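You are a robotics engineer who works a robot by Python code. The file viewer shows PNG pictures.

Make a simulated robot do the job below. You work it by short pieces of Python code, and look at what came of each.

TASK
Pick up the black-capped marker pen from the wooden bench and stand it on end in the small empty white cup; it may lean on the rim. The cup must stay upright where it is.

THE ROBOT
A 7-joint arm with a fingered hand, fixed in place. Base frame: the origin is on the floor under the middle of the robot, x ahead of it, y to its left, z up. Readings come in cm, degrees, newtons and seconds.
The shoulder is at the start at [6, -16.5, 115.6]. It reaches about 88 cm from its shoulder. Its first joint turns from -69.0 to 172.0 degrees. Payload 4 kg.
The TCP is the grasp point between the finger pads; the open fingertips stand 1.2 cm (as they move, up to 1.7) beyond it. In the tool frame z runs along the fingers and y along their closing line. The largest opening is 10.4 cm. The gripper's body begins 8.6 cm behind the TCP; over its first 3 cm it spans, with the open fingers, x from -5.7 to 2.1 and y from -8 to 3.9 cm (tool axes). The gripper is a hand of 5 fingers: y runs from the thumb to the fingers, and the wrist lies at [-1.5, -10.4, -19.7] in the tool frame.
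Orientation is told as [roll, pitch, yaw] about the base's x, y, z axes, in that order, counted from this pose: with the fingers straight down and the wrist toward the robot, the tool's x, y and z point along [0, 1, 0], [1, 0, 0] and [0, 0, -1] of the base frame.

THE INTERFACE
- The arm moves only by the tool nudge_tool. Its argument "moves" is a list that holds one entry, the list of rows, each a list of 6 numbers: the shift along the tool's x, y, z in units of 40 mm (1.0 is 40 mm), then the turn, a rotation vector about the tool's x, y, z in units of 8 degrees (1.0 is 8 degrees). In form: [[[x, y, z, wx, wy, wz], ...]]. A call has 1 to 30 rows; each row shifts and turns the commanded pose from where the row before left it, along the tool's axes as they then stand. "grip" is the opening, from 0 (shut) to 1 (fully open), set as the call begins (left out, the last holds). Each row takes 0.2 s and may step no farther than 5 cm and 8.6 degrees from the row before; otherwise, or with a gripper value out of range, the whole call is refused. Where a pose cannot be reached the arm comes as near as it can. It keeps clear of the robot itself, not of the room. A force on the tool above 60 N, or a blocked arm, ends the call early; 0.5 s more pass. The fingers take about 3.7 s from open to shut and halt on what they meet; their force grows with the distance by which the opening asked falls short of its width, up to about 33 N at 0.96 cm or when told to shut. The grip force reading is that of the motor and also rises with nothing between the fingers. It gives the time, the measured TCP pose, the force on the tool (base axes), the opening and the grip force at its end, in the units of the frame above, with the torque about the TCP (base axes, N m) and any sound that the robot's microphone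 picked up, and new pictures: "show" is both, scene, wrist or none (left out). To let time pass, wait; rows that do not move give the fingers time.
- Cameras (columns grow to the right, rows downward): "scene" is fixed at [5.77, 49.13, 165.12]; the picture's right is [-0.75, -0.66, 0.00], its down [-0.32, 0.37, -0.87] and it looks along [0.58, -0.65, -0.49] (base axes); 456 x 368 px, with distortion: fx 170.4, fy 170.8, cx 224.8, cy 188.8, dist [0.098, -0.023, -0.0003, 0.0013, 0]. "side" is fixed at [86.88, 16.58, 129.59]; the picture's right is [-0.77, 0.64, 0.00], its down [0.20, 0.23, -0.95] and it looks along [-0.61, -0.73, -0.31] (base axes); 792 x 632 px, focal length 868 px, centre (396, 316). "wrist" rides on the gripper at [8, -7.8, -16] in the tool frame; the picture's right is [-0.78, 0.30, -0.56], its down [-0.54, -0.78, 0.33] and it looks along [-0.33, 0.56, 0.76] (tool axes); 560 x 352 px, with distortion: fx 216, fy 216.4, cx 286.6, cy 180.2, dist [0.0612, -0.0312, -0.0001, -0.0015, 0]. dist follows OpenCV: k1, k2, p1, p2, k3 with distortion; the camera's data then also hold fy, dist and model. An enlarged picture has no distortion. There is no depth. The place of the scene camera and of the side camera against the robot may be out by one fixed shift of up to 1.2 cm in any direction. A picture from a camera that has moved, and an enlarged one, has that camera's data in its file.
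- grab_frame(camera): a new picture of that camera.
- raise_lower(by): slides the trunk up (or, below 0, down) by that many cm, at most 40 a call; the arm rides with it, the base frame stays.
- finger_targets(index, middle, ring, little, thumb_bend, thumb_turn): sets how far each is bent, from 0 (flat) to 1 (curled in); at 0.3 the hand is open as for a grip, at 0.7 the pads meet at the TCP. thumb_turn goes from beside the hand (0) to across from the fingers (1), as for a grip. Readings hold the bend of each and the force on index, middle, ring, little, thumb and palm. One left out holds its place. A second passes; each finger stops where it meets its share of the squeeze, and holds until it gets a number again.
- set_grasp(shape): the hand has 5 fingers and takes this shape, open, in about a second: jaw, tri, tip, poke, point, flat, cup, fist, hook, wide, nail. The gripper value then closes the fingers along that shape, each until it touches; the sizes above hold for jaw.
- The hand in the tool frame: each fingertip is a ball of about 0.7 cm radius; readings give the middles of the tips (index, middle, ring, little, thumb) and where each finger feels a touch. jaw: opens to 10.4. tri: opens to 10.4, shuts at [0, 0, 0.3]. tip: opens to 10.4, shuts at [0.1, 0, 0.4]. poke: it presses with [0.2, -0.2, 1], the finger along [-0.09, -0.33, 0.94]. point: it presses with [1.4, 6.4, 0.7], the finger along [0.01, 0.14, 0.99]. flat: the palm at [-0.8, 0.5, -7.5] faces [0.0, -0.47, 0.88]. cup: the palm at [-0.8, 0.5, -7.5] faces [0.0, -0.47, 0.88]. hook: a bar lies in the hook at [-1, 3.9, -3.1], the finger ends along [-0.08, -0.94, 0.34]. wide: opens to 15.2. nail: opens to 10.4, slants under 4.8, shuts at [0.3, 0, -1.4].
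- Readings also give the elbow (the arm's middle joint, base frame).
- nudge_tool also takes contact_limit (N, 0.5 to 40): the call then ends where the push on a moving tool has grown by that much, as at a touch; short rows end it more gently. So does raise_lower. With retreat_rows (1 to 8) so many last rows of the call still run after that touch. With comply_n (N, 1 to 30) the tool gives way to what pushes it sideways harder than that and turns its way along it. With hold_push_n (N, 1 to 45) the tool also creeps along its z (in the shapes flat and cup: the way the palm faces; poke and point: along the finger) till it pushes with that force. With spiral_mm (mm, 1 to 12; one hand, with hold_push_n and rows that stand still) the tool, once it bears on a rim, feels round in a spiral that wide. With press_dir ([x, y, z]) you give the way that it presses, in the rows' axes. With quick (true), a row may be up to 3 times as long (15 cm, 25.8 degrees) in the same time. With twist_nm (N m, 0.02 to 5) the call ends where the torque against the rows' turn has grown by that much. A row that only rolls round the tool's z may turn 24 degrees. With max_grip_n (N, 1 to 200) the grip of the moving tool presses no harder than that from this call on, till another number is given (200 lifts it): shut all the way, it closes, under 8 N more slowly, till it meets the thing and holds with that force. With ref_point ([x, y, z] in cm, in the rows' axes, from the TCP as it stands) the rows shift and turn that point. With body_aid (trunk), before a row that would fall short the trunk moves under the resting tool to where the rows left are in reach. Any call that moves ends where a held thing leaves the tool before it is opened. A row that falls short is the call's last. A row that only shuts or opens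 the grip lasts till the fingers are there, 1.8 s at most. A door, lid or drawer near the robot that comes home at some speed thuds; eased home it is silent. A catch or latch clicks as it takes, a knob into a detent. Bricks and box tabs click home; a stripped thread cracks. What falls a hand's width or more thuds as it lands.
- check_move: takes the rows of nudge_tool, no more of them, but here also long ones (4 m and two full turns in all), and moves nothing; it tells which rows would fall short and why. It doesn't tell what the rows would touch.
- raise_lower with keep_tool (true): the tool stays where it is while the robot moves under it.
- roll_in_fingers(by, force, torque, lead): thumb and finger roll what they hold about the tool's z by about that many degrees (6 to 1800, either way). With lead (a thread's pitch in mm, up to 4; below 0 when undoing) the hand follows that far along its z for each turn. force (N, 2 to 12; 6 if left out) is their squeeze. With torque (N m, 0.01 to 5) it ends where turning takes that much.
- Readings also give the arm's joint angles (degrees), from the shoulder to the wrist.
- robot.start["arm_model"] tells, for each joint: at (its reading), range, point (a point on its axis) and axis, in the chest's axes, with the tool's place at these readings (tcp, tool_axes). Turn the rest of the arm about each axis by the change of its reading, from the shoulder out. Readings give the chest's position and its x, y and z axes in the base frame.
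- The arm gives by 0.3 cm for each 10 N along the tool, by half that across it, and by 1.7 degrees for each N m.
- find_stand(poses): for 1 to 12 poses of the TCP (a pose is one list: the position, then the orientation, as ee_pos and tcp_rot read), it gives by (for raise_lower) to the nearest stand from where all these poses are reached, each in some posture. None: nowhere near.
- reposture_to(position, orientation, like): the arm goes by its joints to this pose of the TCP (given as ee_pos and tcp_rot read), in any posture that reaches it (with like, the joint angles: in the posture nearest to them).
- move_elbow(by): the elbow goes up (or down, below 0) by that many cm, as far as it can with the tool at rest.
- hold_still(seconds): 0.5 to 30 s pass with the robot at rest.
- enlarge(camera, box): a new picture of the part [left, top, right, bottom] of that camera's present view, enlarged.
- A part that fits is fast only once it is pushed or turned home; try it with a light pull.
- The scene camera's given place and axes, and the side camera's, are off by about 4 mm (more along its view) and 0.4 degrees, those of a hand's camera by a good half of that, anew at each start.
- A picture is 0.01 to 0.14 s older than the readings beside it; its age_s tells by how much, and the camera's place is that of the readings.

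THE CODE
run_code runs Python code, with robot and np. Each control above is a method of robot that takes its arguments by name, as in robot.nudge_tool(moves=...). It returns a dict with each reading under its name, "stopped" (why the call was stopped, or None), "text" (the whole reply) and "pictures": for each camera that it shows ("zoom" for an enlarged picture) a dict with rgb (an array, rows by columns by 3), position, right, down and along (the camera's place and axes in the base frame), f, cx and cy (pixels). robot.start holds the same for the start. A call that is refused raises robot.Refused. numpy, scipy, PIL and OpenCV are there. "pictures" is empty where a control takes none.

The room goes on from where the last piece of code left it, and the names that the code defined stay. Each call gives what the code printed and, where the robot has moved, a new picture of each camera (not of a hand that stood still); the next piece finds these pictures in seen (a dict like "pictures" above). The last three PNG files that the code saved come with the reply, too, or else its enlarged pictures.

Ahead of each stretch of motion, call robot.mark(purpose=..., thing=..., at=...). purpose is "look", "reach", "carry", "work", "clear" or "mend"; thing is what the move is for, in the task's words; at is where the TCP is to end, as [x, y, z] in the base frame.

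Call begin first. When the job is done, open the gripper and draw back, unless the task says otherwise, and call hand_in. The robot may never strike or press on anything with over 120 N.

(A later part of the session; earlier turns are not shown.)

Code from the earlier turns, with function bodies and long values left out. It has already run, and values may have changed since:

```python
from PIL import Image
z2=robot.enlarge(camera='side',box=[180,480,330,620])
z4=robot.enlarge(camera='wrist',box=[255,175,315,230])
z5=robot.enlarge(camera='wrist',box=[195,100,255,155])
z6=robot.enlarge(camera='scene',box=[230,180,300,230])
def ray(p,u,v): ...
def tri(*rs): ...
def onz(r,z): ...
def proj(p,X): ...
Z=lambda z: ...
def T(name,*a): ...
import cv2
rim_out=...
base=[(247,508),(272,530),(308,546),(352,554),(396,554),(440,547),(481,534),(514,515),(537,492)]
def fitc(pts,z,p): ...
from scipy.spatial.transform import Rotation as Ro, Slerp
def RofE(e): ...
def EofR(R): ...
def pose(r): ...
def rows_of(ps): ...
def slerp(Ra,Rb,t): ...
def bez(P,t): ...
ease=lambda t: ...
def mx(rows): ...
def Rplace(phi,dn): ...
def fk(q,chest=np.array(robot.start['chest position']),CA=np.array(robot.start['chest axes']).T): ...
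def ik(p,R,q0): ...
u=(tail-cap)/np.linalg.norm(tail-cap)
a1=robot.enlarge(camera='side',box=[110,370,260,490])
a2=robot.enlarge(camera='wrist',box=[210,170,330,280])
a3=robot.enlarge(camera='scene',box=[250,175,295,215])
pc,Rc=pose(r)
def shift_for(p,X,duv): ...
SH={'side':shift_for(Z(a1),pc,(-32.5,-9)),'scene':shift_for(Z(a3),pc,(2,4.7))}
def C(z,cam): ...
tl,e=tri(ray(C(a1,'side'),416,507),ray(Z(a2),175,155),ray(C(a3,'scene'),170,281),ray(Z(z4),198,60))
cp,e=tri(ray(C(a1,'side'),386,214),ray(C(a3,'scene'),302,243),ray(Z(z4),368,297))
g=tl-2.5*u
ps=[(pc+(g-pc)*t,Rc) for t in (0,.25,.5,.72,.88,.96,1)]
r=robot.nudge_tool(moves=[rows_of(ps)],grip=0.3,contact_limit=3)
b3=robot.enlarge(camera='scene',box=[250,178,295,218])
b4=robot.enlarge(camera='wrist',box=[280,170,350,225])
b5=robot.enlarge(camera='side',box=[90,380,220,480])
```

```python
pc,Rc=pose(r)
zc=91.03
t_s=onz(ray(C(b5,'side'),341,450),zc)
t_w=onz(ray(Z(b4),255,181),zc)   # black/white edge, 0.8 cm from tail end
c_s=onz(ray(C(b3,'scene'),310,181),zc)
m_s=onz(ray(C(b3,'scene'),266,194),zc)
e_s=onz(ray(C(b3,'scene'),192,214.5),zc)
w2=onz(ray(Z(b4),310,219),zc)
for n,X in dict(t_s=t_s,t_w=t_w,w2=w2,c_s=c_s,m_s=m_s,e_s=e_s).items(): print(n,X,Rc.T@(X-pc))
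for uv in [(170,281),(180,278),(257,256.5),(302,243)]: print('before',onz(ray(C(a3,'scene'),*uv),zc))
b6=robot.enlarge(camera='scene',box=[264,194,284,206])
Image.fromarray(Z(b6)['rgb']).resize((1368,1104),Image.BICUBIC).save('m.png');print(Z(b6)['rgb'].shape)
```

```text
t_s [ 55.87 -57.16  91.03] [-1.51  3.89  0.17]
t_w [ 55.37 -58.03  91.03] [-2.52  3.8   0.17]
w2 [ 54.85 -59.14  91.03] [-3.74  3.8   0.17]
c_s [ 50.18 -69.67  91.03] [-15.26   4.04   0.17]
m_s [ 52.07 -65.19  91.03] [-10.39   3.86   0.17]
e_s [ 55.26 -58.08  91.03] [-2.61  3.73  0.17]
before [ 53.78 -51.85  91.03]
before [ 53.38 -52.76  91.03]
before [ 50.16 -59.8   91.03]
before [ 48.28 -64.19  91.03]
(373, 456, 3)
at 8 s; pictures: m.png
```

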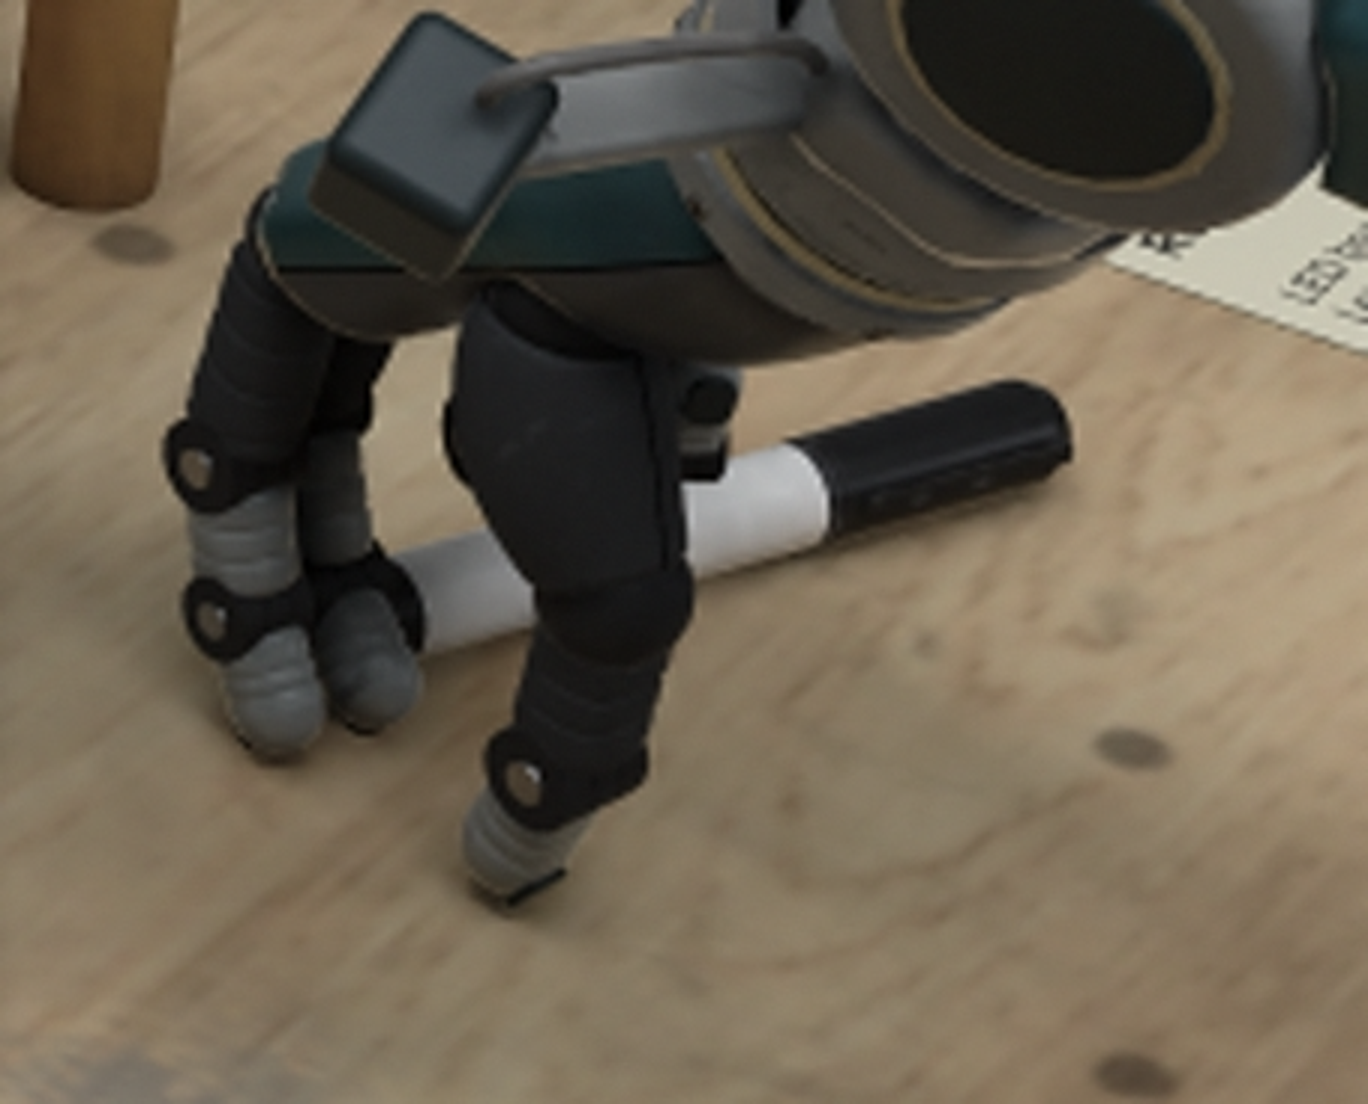

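```python
g=pc+Rc@np.array([-4.25,3.85,0]);g[2]=91.28
Rg=RofE([0,0,-24.7])
robot.mark(purpose='mend',thing='black-capped marker pen',at=[float(v) for v in g])
h=g+[0,0,2.6]
P=[pc,pc+[0,0,3.5]+Rc@np.array([0.5,-0.2,0]),pc+[0,0,4.2],h+[0,0,1.8],h]
ps=[(bez(P,ease(t)),slerp(Rc,Rg,ease(t))) for t in np.linspace(0,1,12)]
print(np.array([Rc.T@(a-pc) for a,_ in ps]))
r=robot.nudge_tool(moves=[rows_of(ps)]);print(r['text'])
c1=robot.enlarge(camera='side',box=[90,370,220,475])
c2=robot.enlarge(camera='wrist',box=[220,160,340,270])
```

```text
[[ 0.    0.    0.  ]
 [ 0.04 -0.02 -0.28]
 [ 0.12 -0.04 -1.01]
 [ 0.12 -0.01 -1.96]
 [-0.12  0.21 -2.86]
 [-0.75  0.75 -3.53]
 [-1.72  1.6  -3.86]
 [-2.79  2.54 -3.85]
 [-3.65  3.3  -3.58]
 [-4.1   3.71 -3.17]
 [-4.24  3.84 -2.82]
 [-4.25  3.85 -2.68]]
clock: 10.5
ee_pos: [54.72, -59.58, 93.92]
tcp_rot: [0.1, 0.1, -25.1]
ft_force: [-0.2, 1.4, -0.1]
ft_torque: [-0.01, 0.0, 0.01]
opening: 3.06
gripper_force: 0.0
shape: tri
bend: [0.58, 0.58, 0.95, 0.96, 0.58, 1.0]
finger forces: [0.0, 0.0, 0.1, 0.0, 0.0, 0.1]
fingertips: [[0.81, 2.34, 0.49], [-0.83, 2.22, 0.4], [-2.55, -0.75, -5.45], [-3.64, -0.81, -6.15], [0.08, -2.37, 0.27]]
joint angles: [41.7, 76.1, -31.0, 73.9, 65.7, -62.5, 18.1]
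elbow: [13.33, -49.37, 109.95]
joints allow a turn about the tool's z of: [110.0, -60.0]
trunk travel left (down, up): [-65.1, 25.9]
chest position: [0.21, -0.52, 115.57]
chest axes: [[1.0, 0.0, -0.0018], [0.0, 1.0, 0.0046], [0.0018, -0.0046, 1.0]]
at 11 s; pictures: scene, wrist, side, 032_zoom.png, 033_zoom.png
```

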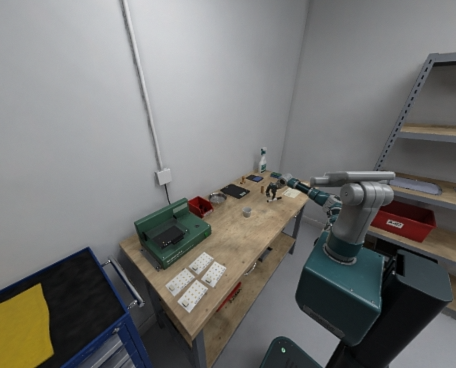

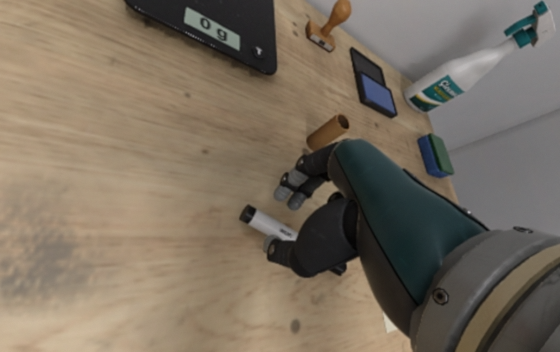

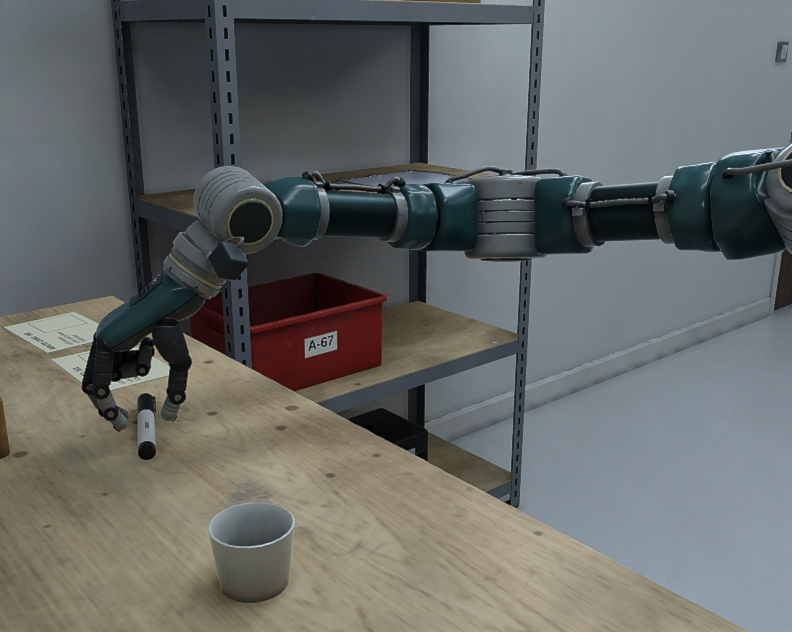

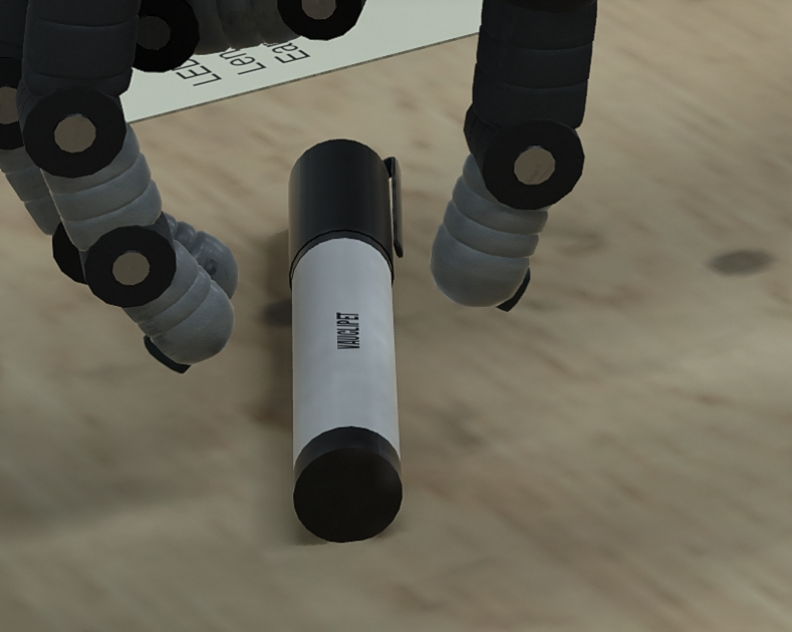

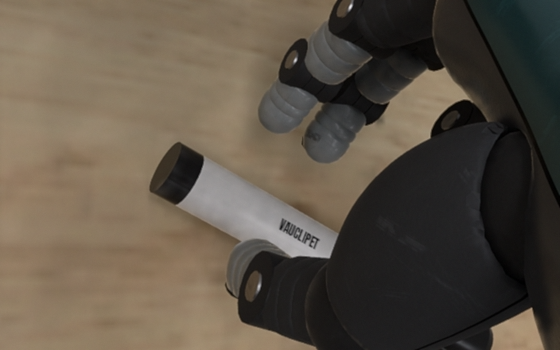

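```python
pc,Rc=pose(r)
tl,e=tri(ray(C(c1,'side'),347.5,493),ray(Z(c2),165,166));print(tl,e,Rc.T@(tl-pc))
cp=onz(ray(C(c1,'side'),338,181),tl[2]);print(cp,Rc.T@(cp-pc))
u=(tl-cp)/np.linalg.norm(tl-cp)
g=tl-2.6*u;g[2]=91.3;print(g,Rc.T@(g-pc))
assert np.linalg.norm((g-pc)[:2])<0.5
robot.mark(purpose='reach',thing='black-capped marker pen',at=[float(v) for v in g])
ps=[(pc+(g-pc)*t,Rc) for t in (0,.35,.7,.92,1)]
r=robot.nudge_tool(moves=[rows_of(ps)],contact_limit=4);print(r['text'])
d1=robot.enlarge(camera='side',box=[90,380,220,485])
d2=robot.enlarge(camera='wrist',box=[220,160,340,270])
```

```text
[ 55.84 -57.19  91.05] [0.08, 0.08] [2.63 0.01 2.88]
[ 50.42 -69.14  91.05] [-10.49   0.17   2.86]
[ 54.77 -59.56  91.3 ] [0.03 0.04 2.62]
clock: 12.1
ee_pos: [54.72, -59.67, 91.2]
tcp_rot: [-0.2, -0.2, -24.4]
ft_force: [-0.4, 0.4, 0.3]
ft_torque: [-0.01, 0.02, 0.03]
opening: 3.06
gripper_force: 0.1
shape: tri
bend: [0.58, 0.58, 0.95, 0.96, 0.58, 1.0]
finger forces: [0.1, 0.1, 0.0, 0.1, 0.0, 0.0]
fingertips: [[0.81, 2.34, 0.49], [-0.83, 2.22, 0.4], [-2.55, -0.75, -5.45], [-3.64, -0.81, -6.15], [0.08, -2.37, 0.27]]
joint angles: [38.3, 75.9, -31.5, 73.5, 65.9, -58.3, 18.4]
elbow: [12.77, -49.18, 109.58]
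joints allow a turn about the tool's z of: [110.0, -60.0]
trunk travel left (down, up): [-65.1, 25.9]
chest position: [0.21, -0.52, 115.58]
chest axes: [[1.0, 0.0, -0.0018], [0.0, 1.0, 0.0045], [0.0018, -0.0045, 1.0]]
at 12 s; pictures: scene, wrist, side, 036_zoom.png, 037_zoom.png
```

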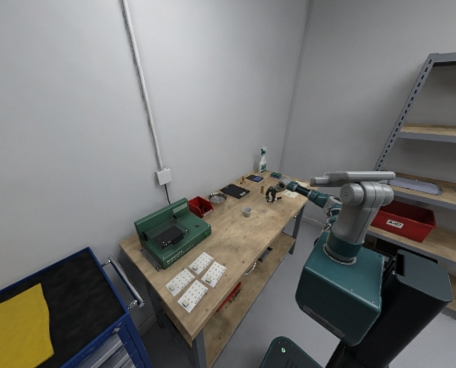

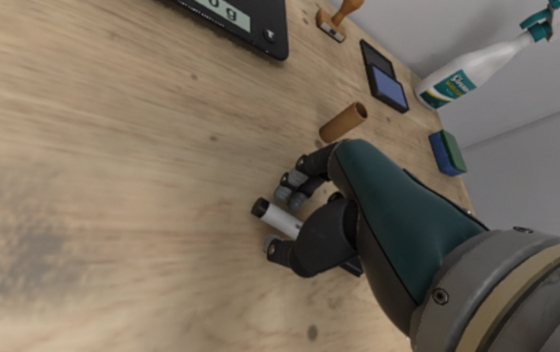

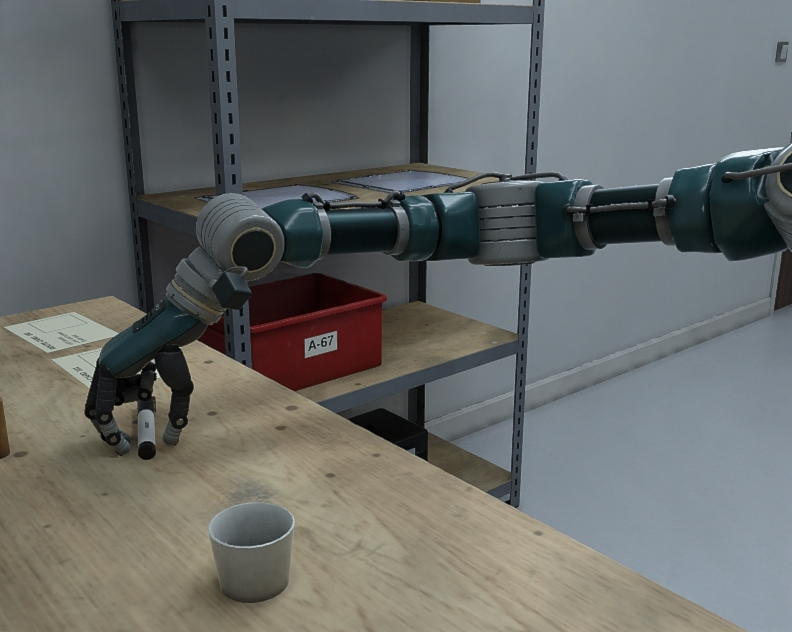

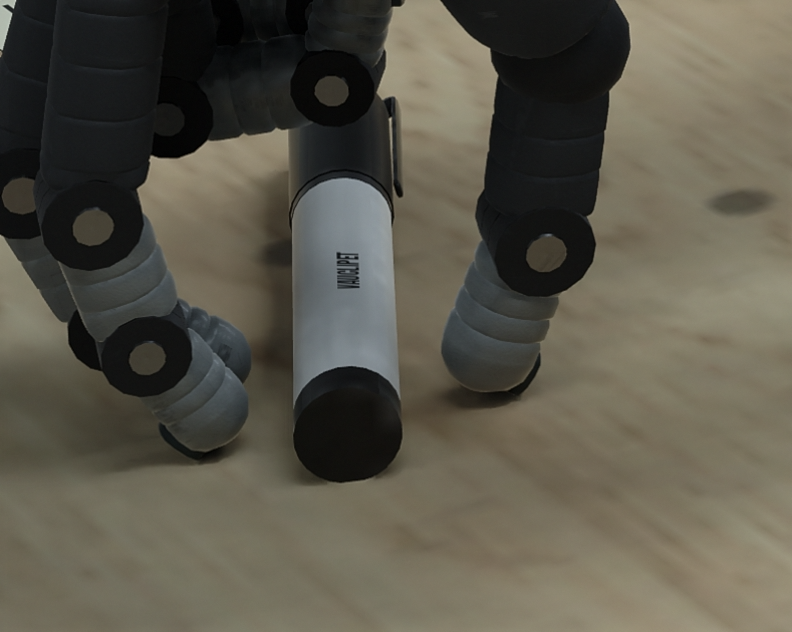

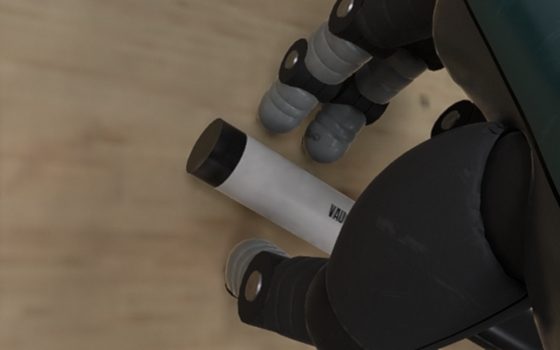

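```python
r=robot.nudge_tool(moves=[[[0]*6]],grip=0,max_grip_n=10);print(r['text'])
e1=robot.enlarge(camera='side',box=[90,380,220,485])
e2=robot.enlarge(camera='wrist',box=[220,160,340,270])
```

```text
clock: 13.9
ee_pos: [54.77, -59.71, 91.18]
tcp_rot: [-0.2, -0.2, -24.4]
ft_force: [-1.0, 0.1, 0.1]
mean force: [0.02, -0.28, 0.4]
ft_torque: [0.04, 0.0, -0.01]
opening: 1.32
gripper_force: 9.9
shape: tri
bend: [0.67, 0.67, 0.99, 1.0, 0.64, 1.0]
finger forces: [5.2, 4.0, 0.1, 0.1, 9.1, 0.0]
fingertips: [[0.87, 1.06, 0.36], [-0.94, 1.24, 0.23], [-2.61, -0.66, -6.14], [-3.64, -0.74, -6.65], [-0.01, -1.49, 0.29]]
touch: [[0.89, 0.58, 0.33], [-0.9, 0.78, 0.27], -, -, [-0.03, -1.03, 0.23]]
joint angles: [38.4, 75.8, -31.5, 73.3, 65.8, -58.3, 18.2]
elbow: [13.25, -49.31, 109.15]
joints allow a turn about the tool's z of: [110.0, -60.0]
trunk travel left (down, up): [-65.1, 25.9]
chest position: [0.21, -0.52, 115.57]
chest axes: [[1.0, 0.0, -0.0018], [0.0, 1.0, 0.0046], [0.0018, -0.0046, 1.0]]
at 14 s; pictures: scene, wrist, side, 040_zoom.png, 041_zoom.png
```

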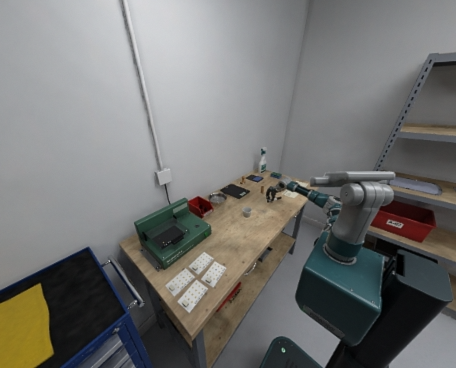

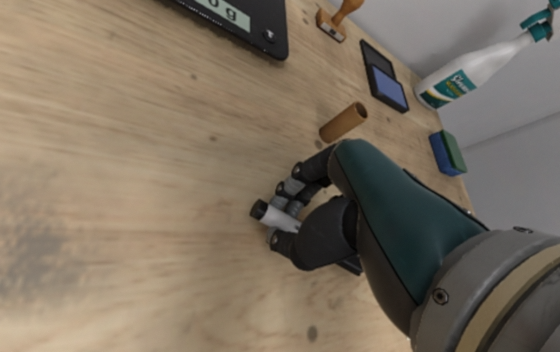

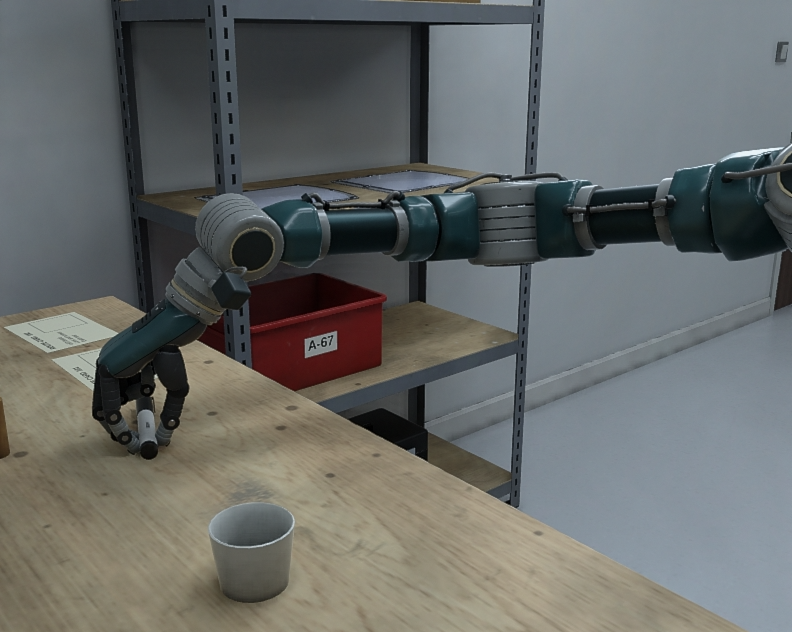

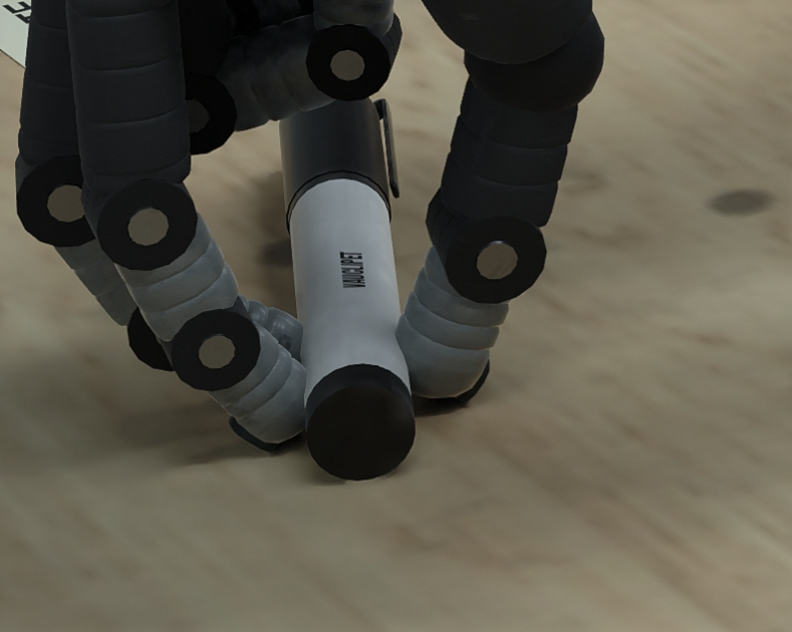

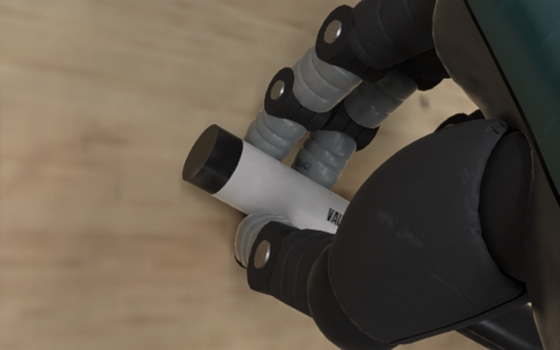

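```python
pc,Rc=pose(r)
cup=np.array([58.35,-33.0,90.17])
phi=42;dh=np.array([np.cos(np.radians(phi)),np.sin(np.radians(phi)),0])
Rp=Rplace(phi,16)
over=cup+[0,0,7.5]+0.6*dh+10.5*Rp[:,0]
P=[pc,pc+[0,0,14],over+[-3,-16,3],over]
def path(s): return bez(P,s),slerp(Rc,Rp,np.clip((s-0.05)/0.9,0,1))
full=[path(s) for s in np.linspace(0,1,22)]
print(np.array([np.r_[a,a-10.5*B[:,0]] for a,B in full]))
print(robot.check_move(moves=[rows_of(full)])['text'])
ps=[path(0.55*ease(t)) for t in np.linspace(0,1,15)]
rows=rows_of(ps);print(mx(rows))
robot.mark(purpose='carry',thing='black-capped marker pen',at=[float(v) for v in over-[0,0,7]])
r=robot.nudge_tool(moves=[rows]);print(r['text'])
```

```text
[[ 54.77 -59.71  91.18  50.43 -69.27  91.22]
 [ 54.79 -59.62  93.12  50.45 -69.18  93.16]
 [ 54.85 -59.36  94.95  50.36 -68.83  94.31]
 [ 54.95 -58.94  96.66  50.33 -68.27  95.32]
 [ 55.09 -58.36  98.26  50.36 -67.51  96.21]
 [ 55.26 -57.63  99.75  50.47 -66.55  97.  ]
 [ 55.47 -56.75 101.11  50.63 -65.41  97.68]
 [ 55.7  -55.73 102.37  50.86 -64.1   98.26]
 [ 55.97 -54.59 103.51  51.15 -62.61  98.75]
 [ 56.26 -53.31 104.53  51.5  -60.97  99.14]
 [ 56.57 -51.92 105.44  51.91 -59.17  99.44]
 [ 56.9  -50.42 106.23  52.37 -57.24  99.65]
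 [ 57.26 -48.81 106.9   52.88 -55.16  99.78]
 [ 57.63 -47.1  107.46  53.43 -52.96  99.83]
 [ 58.01 -45.3  107.91  54.04 -50.65  99.79]
 [ 58.41 -43.42 108.24  54.68 -48.23  99.68]
 [ 58.82 -41.45 108.45  55.36 -45.71  99.49]
 [ 59.24 -39.41 108.54  56.07 -43.1   99.23]
 [ 59.66 -37.31 108.52  56.82 -40.41  98.9 ]
 [ 60.09 -35.14 108.39  57.59 -37.65  98.5 ]
 [ 60.52 -32.93 108.13  58.37 -34.86  98.04]
 [ 60.95 -30.66 107.76  58.8  -32.6   97.67]]
every row is in reach
fingertips at the last pose, as now bent (base frame): [[62.3, -31.1, 108.6], [61.9, -31.5, 106.9], [55.7, -34.5, 107.1], [55.1, -35.1, 106.2], [60.3, -29.3, 107.7]]
(np.float64(2.114531158794993), np.float64(5.2562292038440575))
clock: 17.1
ee_pos: [57.11, -49.45, 106.74]
tcp_rot: [41.1, -3.9, -37.7]
ft_force: [0.5, -0.7, 0.7]
ft_torque: [0.03, -0.03, 0.0]
opening: 1.31
gripper_force: 10.1
shape: tri
bend: [0.67, 0.67, 1.0, 1.0, 0.64, 1.0]
finger forces: [5.2, 4.1, 0.1, 0.0, 9.1, 0.0]
fingertips: [[0.87, 1.06, 0.36], [-0.94, 1.24, 0.23], [-2.56, -0.5, -6.6], [-3.7, -0.71, -7.14], [-0.01, -1.49, 0.29]]
touch: [[0.85, 0.57, 0.49], [-0.82, 0.71, 0.31], -, -, [0.03, -1.02, 0.32]]
joint angles: [29.5, 91.6, -23.3, 89.4, 94.6, -40.2, 48.0]
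elbow: [7.54, -50.56, 116.83]
joints allow a turn about the tool's z of: [120.0, -100.0]
trunk travel left (down, up): [-65.1, 25.9]
chest position: [0.16, -0.51, 115.58]
chest axes: [[1.0, 0.0, -0.0014], [0.0, 1.0, 0.0045], [0.0014, -0.0045, 1.0]]
at 17 s; pictures: scene, wrist, side
```

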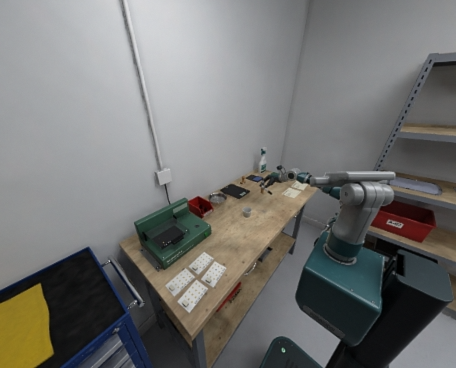

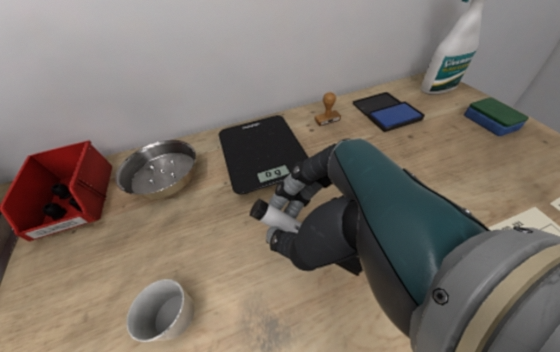

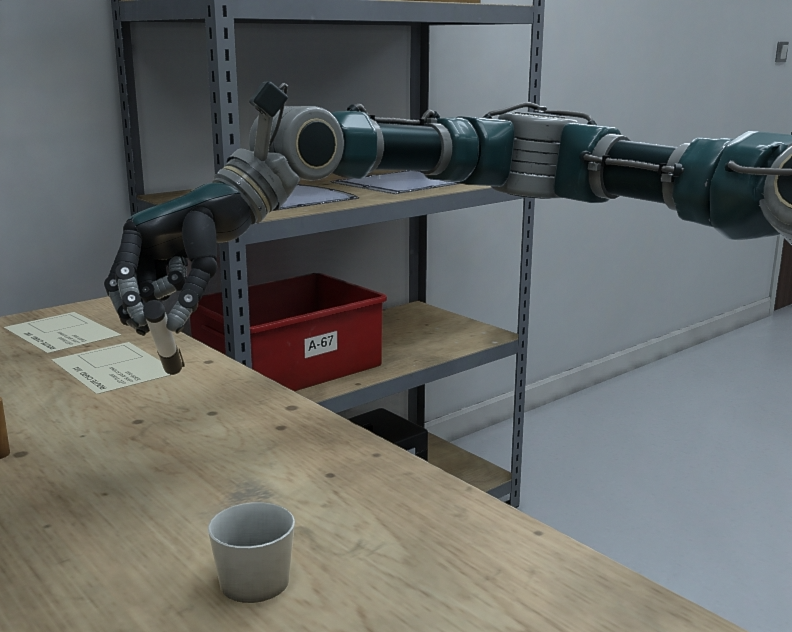

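```python
pc,Rc=pose(r)
f1=robot.enlarge(camera='side',box=[100,280,230,385])
f2=robot.enlarge(camera='wrist',box=[110,270,215,350])
f3=robot.enlarge(camera='scene',box=[255,175,283,200])
f4=robot.enlarge(camera='wrist',box=[220,160,340,270])
Image.fromarray(Z(f1)['rgb']).save('f1.png')
Image.fromarray(np.vstack([Z(f2)['rgb'],Z(f4)['rgb']])).save('f2.png')
Image.fromarray(Z(f3)['rgb']).resize((912,746),Image.BICUBIC).save('f3.png')
for X in ([2.65,-0.25,0.15],[-10.55,0.25,0.15]):
    X=pc+Rc@np.array(X);print(proj(C(f1,'side'),X),2*proj(C(f3,'scene'),X),proj(Z(f4),X))
print(proj(Z(f2),cup+[0,0,5.05]))
```

```text
[320.61 174.06] [200.91 303.16] [198.18 156.42]
[439.03 507.37] [526.95 551.84] [532.16 338.5 ]
[236.17 182.18]
at 17 s; pictures: f1.png, f2.png, f3.png
```

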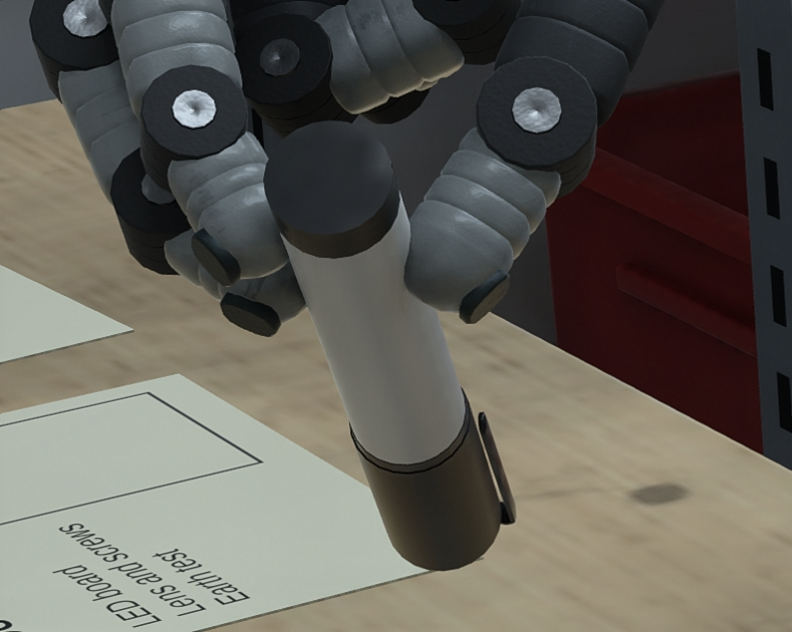

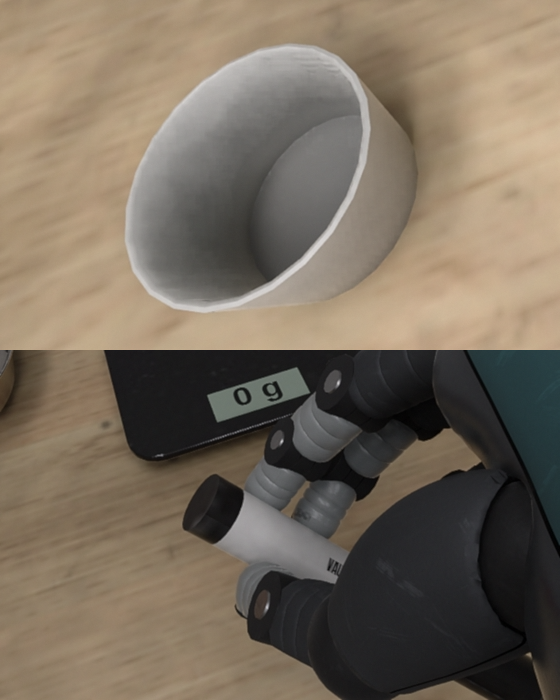

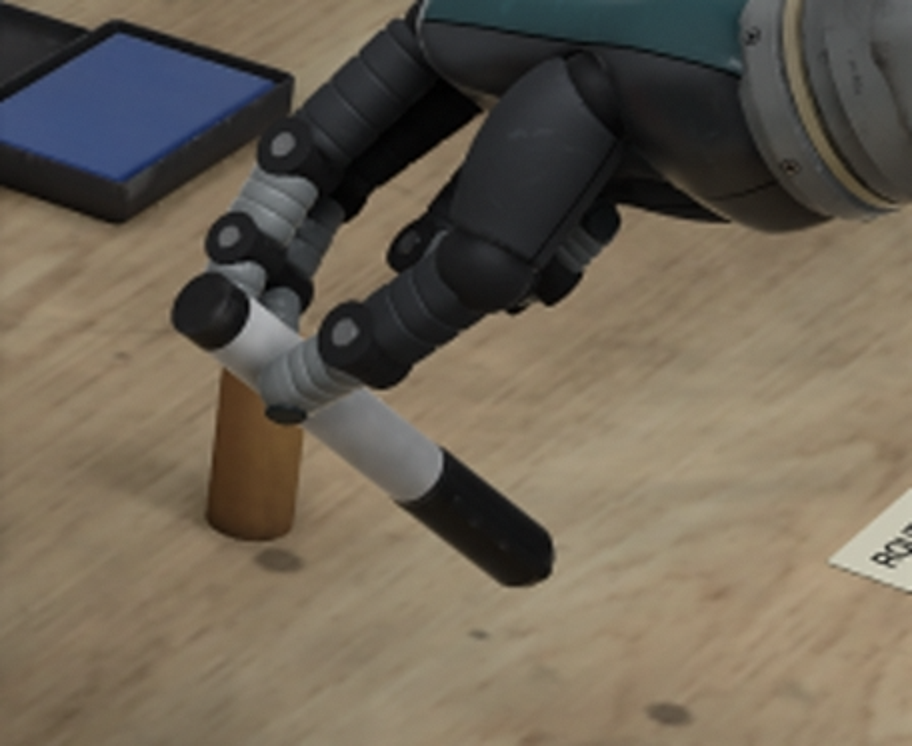

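```python
A,e=tri(ray(C(f1,'side'),330,178),ray(C(f3,'scene'),203/2,304/2));B,e2_=tri(ray(C(f1,'side'),442,520),ray(C(f3,'scene'),530/2,561/2))
print(Rc.T@(A-pc),e,Rc.T@(B-pc),e2_)
print(fitc([(126,240),(132,195),(152,148),(186,101),(226,67),(262,48),(297,44),(325,48),(350,68),(366,100),(370,135),(358,190),(333,232),(290,277),(246,302),(205,311),(168,305),(138,278)],95.22,Z(f2)))
print(fitc(rim_out,95.22,C(z2,'side')),fitc(base,90.17,C(z2,'side')))
tT=np.array([2.65,-0.3,0.15]);fT=np.array([-10.6,0.25,0.27])
mT=(tT-fT)/np.linalg.norm(tT-fT)
th=np.radians(15);m=np.cos(th)*np.array([0,0,1.])+np.sin(th)*dh
def align(R,a,b):
    v=np.cross(R@a,b);return Ro.from_rotvec(v/np.linalg.norm(v)*np.arcsin(np.linalg.norm(v))).as_matrix()@R
Rp=align(Rplace(phi,15),mT,m)
foot=cup+[0,0,6.6]+0.5*dh
over=foot-Rp@fT
P=[pc,pc+[1.3,6.5,1.8],over+[-0.6,-3,2.8],over]
ps=[(bez(P,ease(t)),slerp(Rc,Rp,min(1,ease(t)/0.92))) for t in np.linspace(0,1,15)]
print(np.array([a+B@fT for a,B in ps]))
rows=rows_of(ps);print(mx(rows));ck=robot.check_move(moves=[rows])['text'];print(ck)
assert 'every row is in reach' in ck
r=robot.nudge_tool(moves=[rows]);print(r['text'])
```

```text
[ 2.63 -0.35  0.15] [0.04, 0.04] [-10.82   0.23   0.27] [0.01, 0.01]
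(array([ 58.57, -33.4 ,   3.13]), np.float64(0.03327265484343173))
(array([ 58.33, -33.01,   3.17]), np.float64(0.017055309618503954)) (array([ 58.2 , -33.15,   2.66]), np.float64(0.014647846311252533))
[[ 52.92 -56.08  99.6 ]
 [ 52.98 -55.78  99.61]
 [ 53.18 -54.86  99.62]
 [ 53.51 -53.36  99.64]
 [ 53.97 -51.29  99.65]
 [ 54.55 -48.77  99.63]
 [ 55.22 -45.93  99.55]
 [ 55.94 -42.99  99.37]
 [ 56.66 -40.16  99.07]
 [ 57.34 -37.64  98.65]
 [ 57.92 -35.57  98.13]
 [ 58.39 -34.02  97.59]
 [ 58.62 -33.15  97.16]
 [ 58.7  -32.78  96.87]
 [ 58.72 -32.67  96.77]]
(np.float64(2.3815494566950113), np.float64(4.286600891701619))
every row is in reach
fingertips at the last pose, as now bent (base frame): [[62.0, -31.6, 107.7], [61.6, -32.0, 106.0], [55.2, -35.4, 106.4], [54.5, -35.8, 105.3], [60.0, -29.9, 107.0]]
clock: 20.2
ee_pos: [60.85, -31.2, 106.98]
tcp_rot: [74.7, 2.4, -48.7]
ft_force: [-0.1, 0.0, 0.8]
ft_torque: [-0.03, 0.03, 0.01]
opening: 1.31
gripper_force: 10.1
shape: tri
bend: [0.67, 0.67, 1.0, 1.0, 0.64, 1.0]
finger forces: [5.0, 3.9, 0.1, 0.0, 9.0, 0.0]
fingertips: [[0.87, 1.06, 0.36], [-0.94, 1.24, 0.23], [-2.56, -0.5, -6.6], [-3.7, -0.71, -7.14], [-0.01, -1.49, 0.29]]
touch: [[0.92, 0.59, 0.38], [-0.88, 0.7, 0.25], -, -, [-0.01, -0.93, 0.3]]
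joint angles: [25.0, 80.2, -26.7, 115.2, 24.5, -30.1, 141.7]
elbow: [10.39, -49.96, 110.27]
joints allow a turn about the tool's z of: [120.0, -360.0]
trunk travel left (down, up): [-65.1, 25.9]
chest position: [0.2, -0.47, 115.65]
chest axes: [[1.0, 0.0, -0.0017], [0.0, 1.0, 0.0038], [0.0017, -0.0038, 1.0]]
at 20 s; pictures: scene, wrist, side
```

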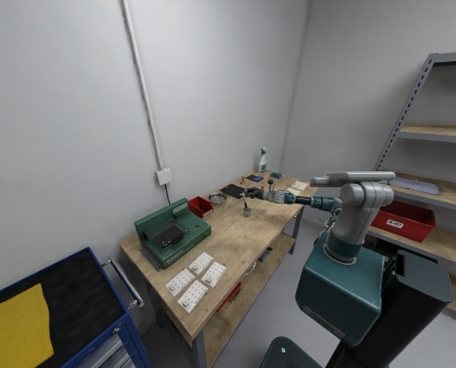

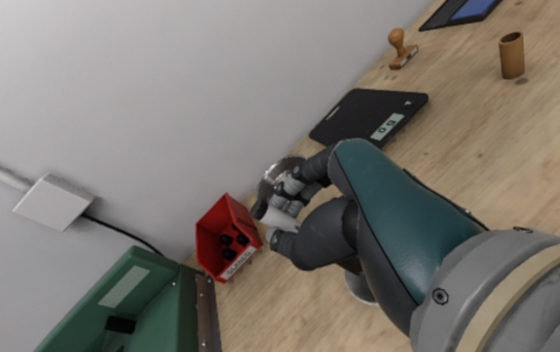

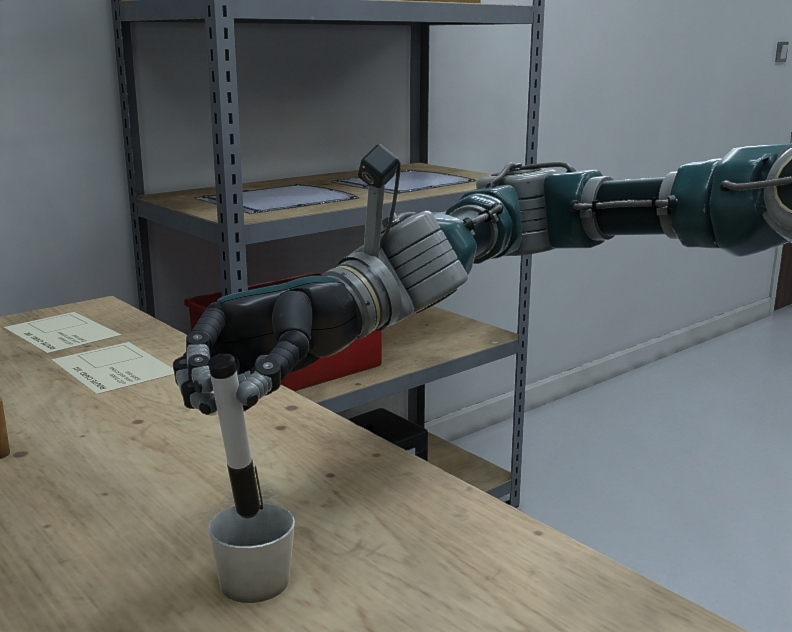

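```python
pc,Rc=pose(r)
g1=robot.enlarge(camera='side',box=[180,450,330,610])
g2=robot.enlarge(camera='scene',box=[232,190,268,220])
g3=robot.enlarge(camera='side',box=[160,330,310,450])
def ring(c,rad,z): return np.array([[c[0]+rad*np.cos(a),c[1]+rad*np.sin(a),z] for a in np.linspace(0,2*np.pi,25)])
def draw(z,cam,name,pts,sc=1):
    p=C(z,cam) if cam in SH else Z(z);im=cv2.resize(np.ascontiguousarray(p['rgb']),None,fx=sc,fy=sc,interpolation=cv2.INTER_CUBIC)
    for X in pts:
        a=proj(p,X)*sc;cv2.circle(im,(int(round(a[0])),int(round(a[1]))),2,(255,0,0),-1)
    Image.fromarray(im).save(name)
def mpts(pc,Rc):
    out=[]
    for c in (tT,fT):
        out+=[pc+Rc@(c+0.88*np.array([0,np.cos(a),np.sin(a)])) for a in np.linspace(0,2*np.pi,13)]
    return out
pts=list(ring(cup,3.17,95.22))+list(ring(cup,2.62,90.17))+mpts(pc,Rc)
draw(g1,'side','g1.png',pts);draw(g2,'scene','g2.png',pts,2);draw(g3,'side','g3.png',pts)
print(pc+Rc@fT-cup,Rc@mT)
```

```text
[0.47 0.26 6.51] [0.19 0.17 0.97]
at 20 s; pictures: g1.png, g2.png, g3.png
```

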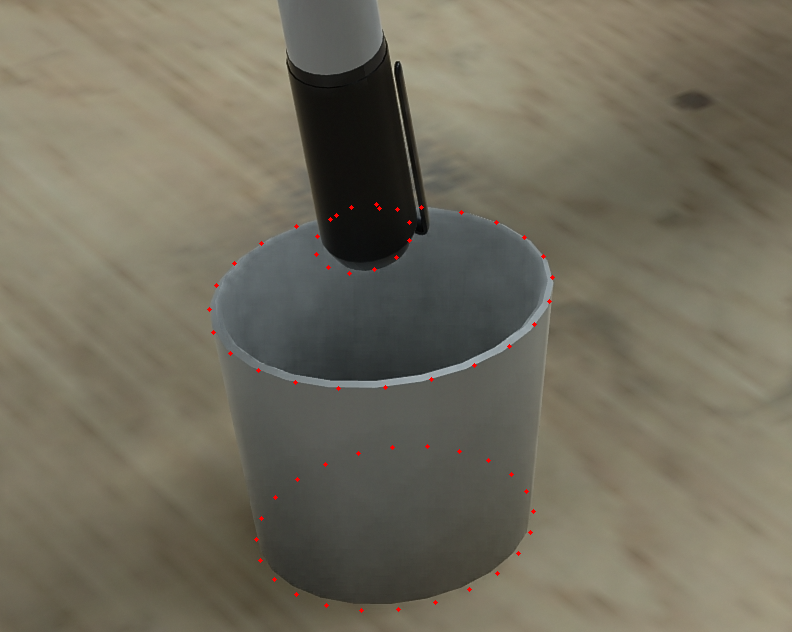

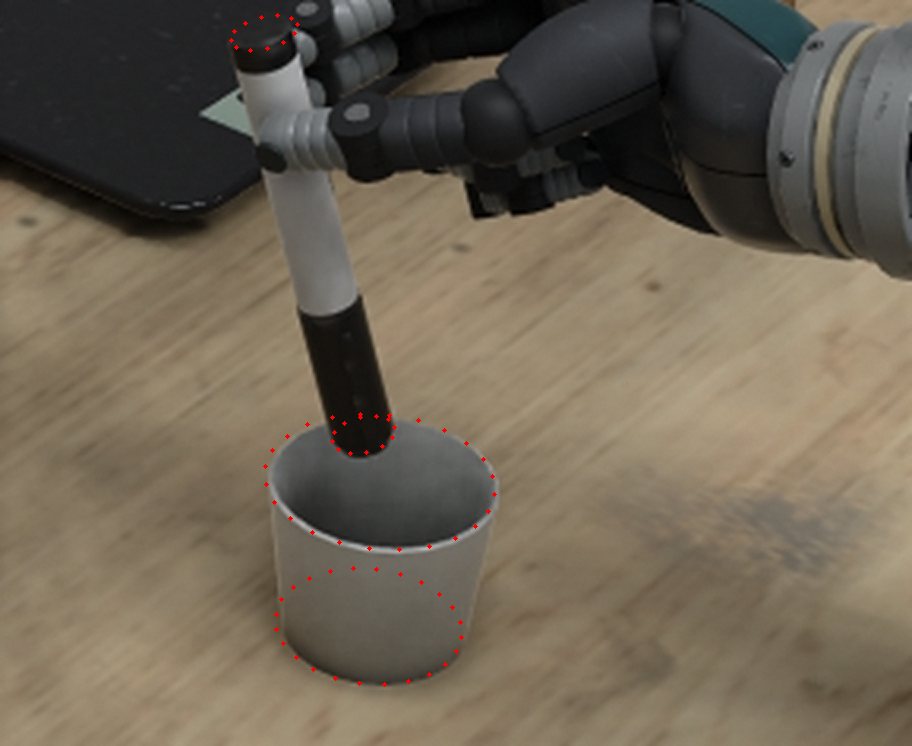

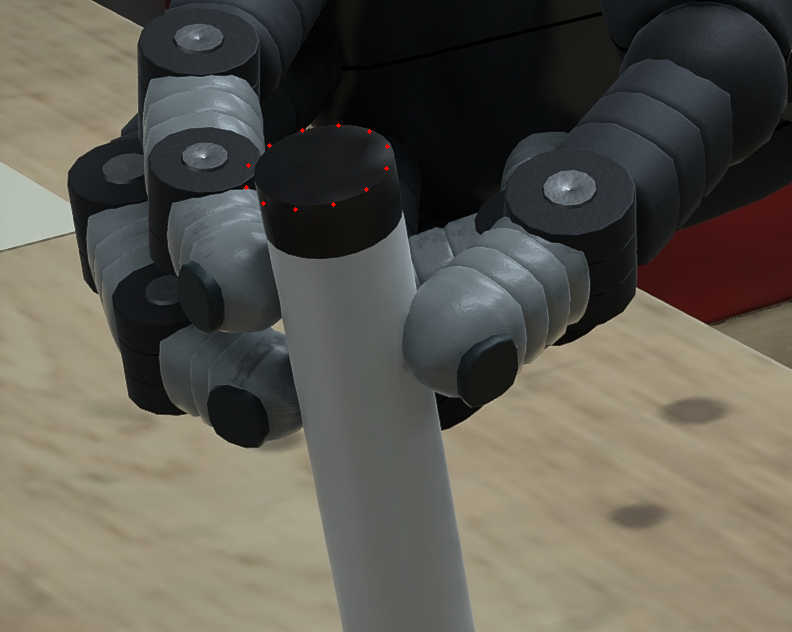

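```python
foot_now=pc+Rc@fT
dxy=(cup+0.68*dh-foot_now)*[1,1,0]
dz=[0,.4,.9,1.4,1.9,2.4,2.9,3.4,3.9,4.4,4.8,5.1,5.3,5.45,5.57,5.68,5.78,5.88,5.98,6.08,6.18,6.28]
ps=[(pc+dxy*min(1,d/4)-[0,0,d],Rc) for d in dz]
robot.mark(purpose='carry',thing='black-capped marker pen',at=[float(v) for v in ps[-4][0]])
r=robot.nudge_tool(moves=[rows_of(ps)],contact_limit=2);print(r['text'])
pc,Rc=pose(r);print(pc+Rc@fT-cup,Rc@mT)
def look():
    global g1,g2,g3
    g1=robot.enlarge(camera='side',box=[180,450,330,610])
    g2=robot.enlarge(camera='scene',box=[232,192,268,222])
    g3=robot.enlarge(camera='side',box=[130,380,400,620])
    pts=list(ring(cup,3.17,95.22))+list(ring(cup,2.62,90.17))+mpts(pc,Rc)
    draw(g1,'side','g1.png',pts);draw(g2,'scene','g2.png',pts,2);draw(g3,'side','g3.png',pts)
look()
```

```text
clock: 24.6
ee_pos: [60.76, -31.1, 101.06]
tcp_rot: [74.5, 2.3, -48.6]
ft_force: [-0.1, 0.7, 1.2]
ft_torque: [0.04, -0.01, 0.03]
opening: 1.31
gripper_force: 9.9
shape: tri
bend: [0.67, 0.67, 1.0, 1.0, 0.64, 1.0]
finger forces: [5.2, 4.0, 0.0, 0.0, 9.2, 0.0]
fingertips: [[0.87, 1.06, 0.36], [-0.94, 1.24, 0.23], [-2.56, -0.5, -6.6], [-3.7, -0.71, -7.14], [-0.01, -1.49, 0.29]]
touch: [[0.93, 0.57, 0.44], [-0.87, 0.81, 0.29], -, -, [0.08, -1.02, 0.32]]
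joint angles: [14.8, 75.0, -23.2, 113.1, 11.6, -27.1, 147.5]
elbow: [10.13, -48.97, 106.97]
joints allow a turn about the tool's z of: [130.0, -360.0]
trunk travel left (down, up): [-65.1, 25.9]
chest position: [0.18, -0.46, 115.65]
chest axes: [[1.0, 0.0, -0.0015], [0.0, 1.0, 0.0037], [0.0015, -0.0037, 1.0]]
stopped in row 20: the force on the tool changed by as much as was asked; the commanded pose now lies on the row's line, as far along as the tool got
[0.37 0.32 0.6 ] [0.19 0.17 0.97]
at 25 s; pictures: scene, wrist, side, g1.png, g2.png, g3.png
```

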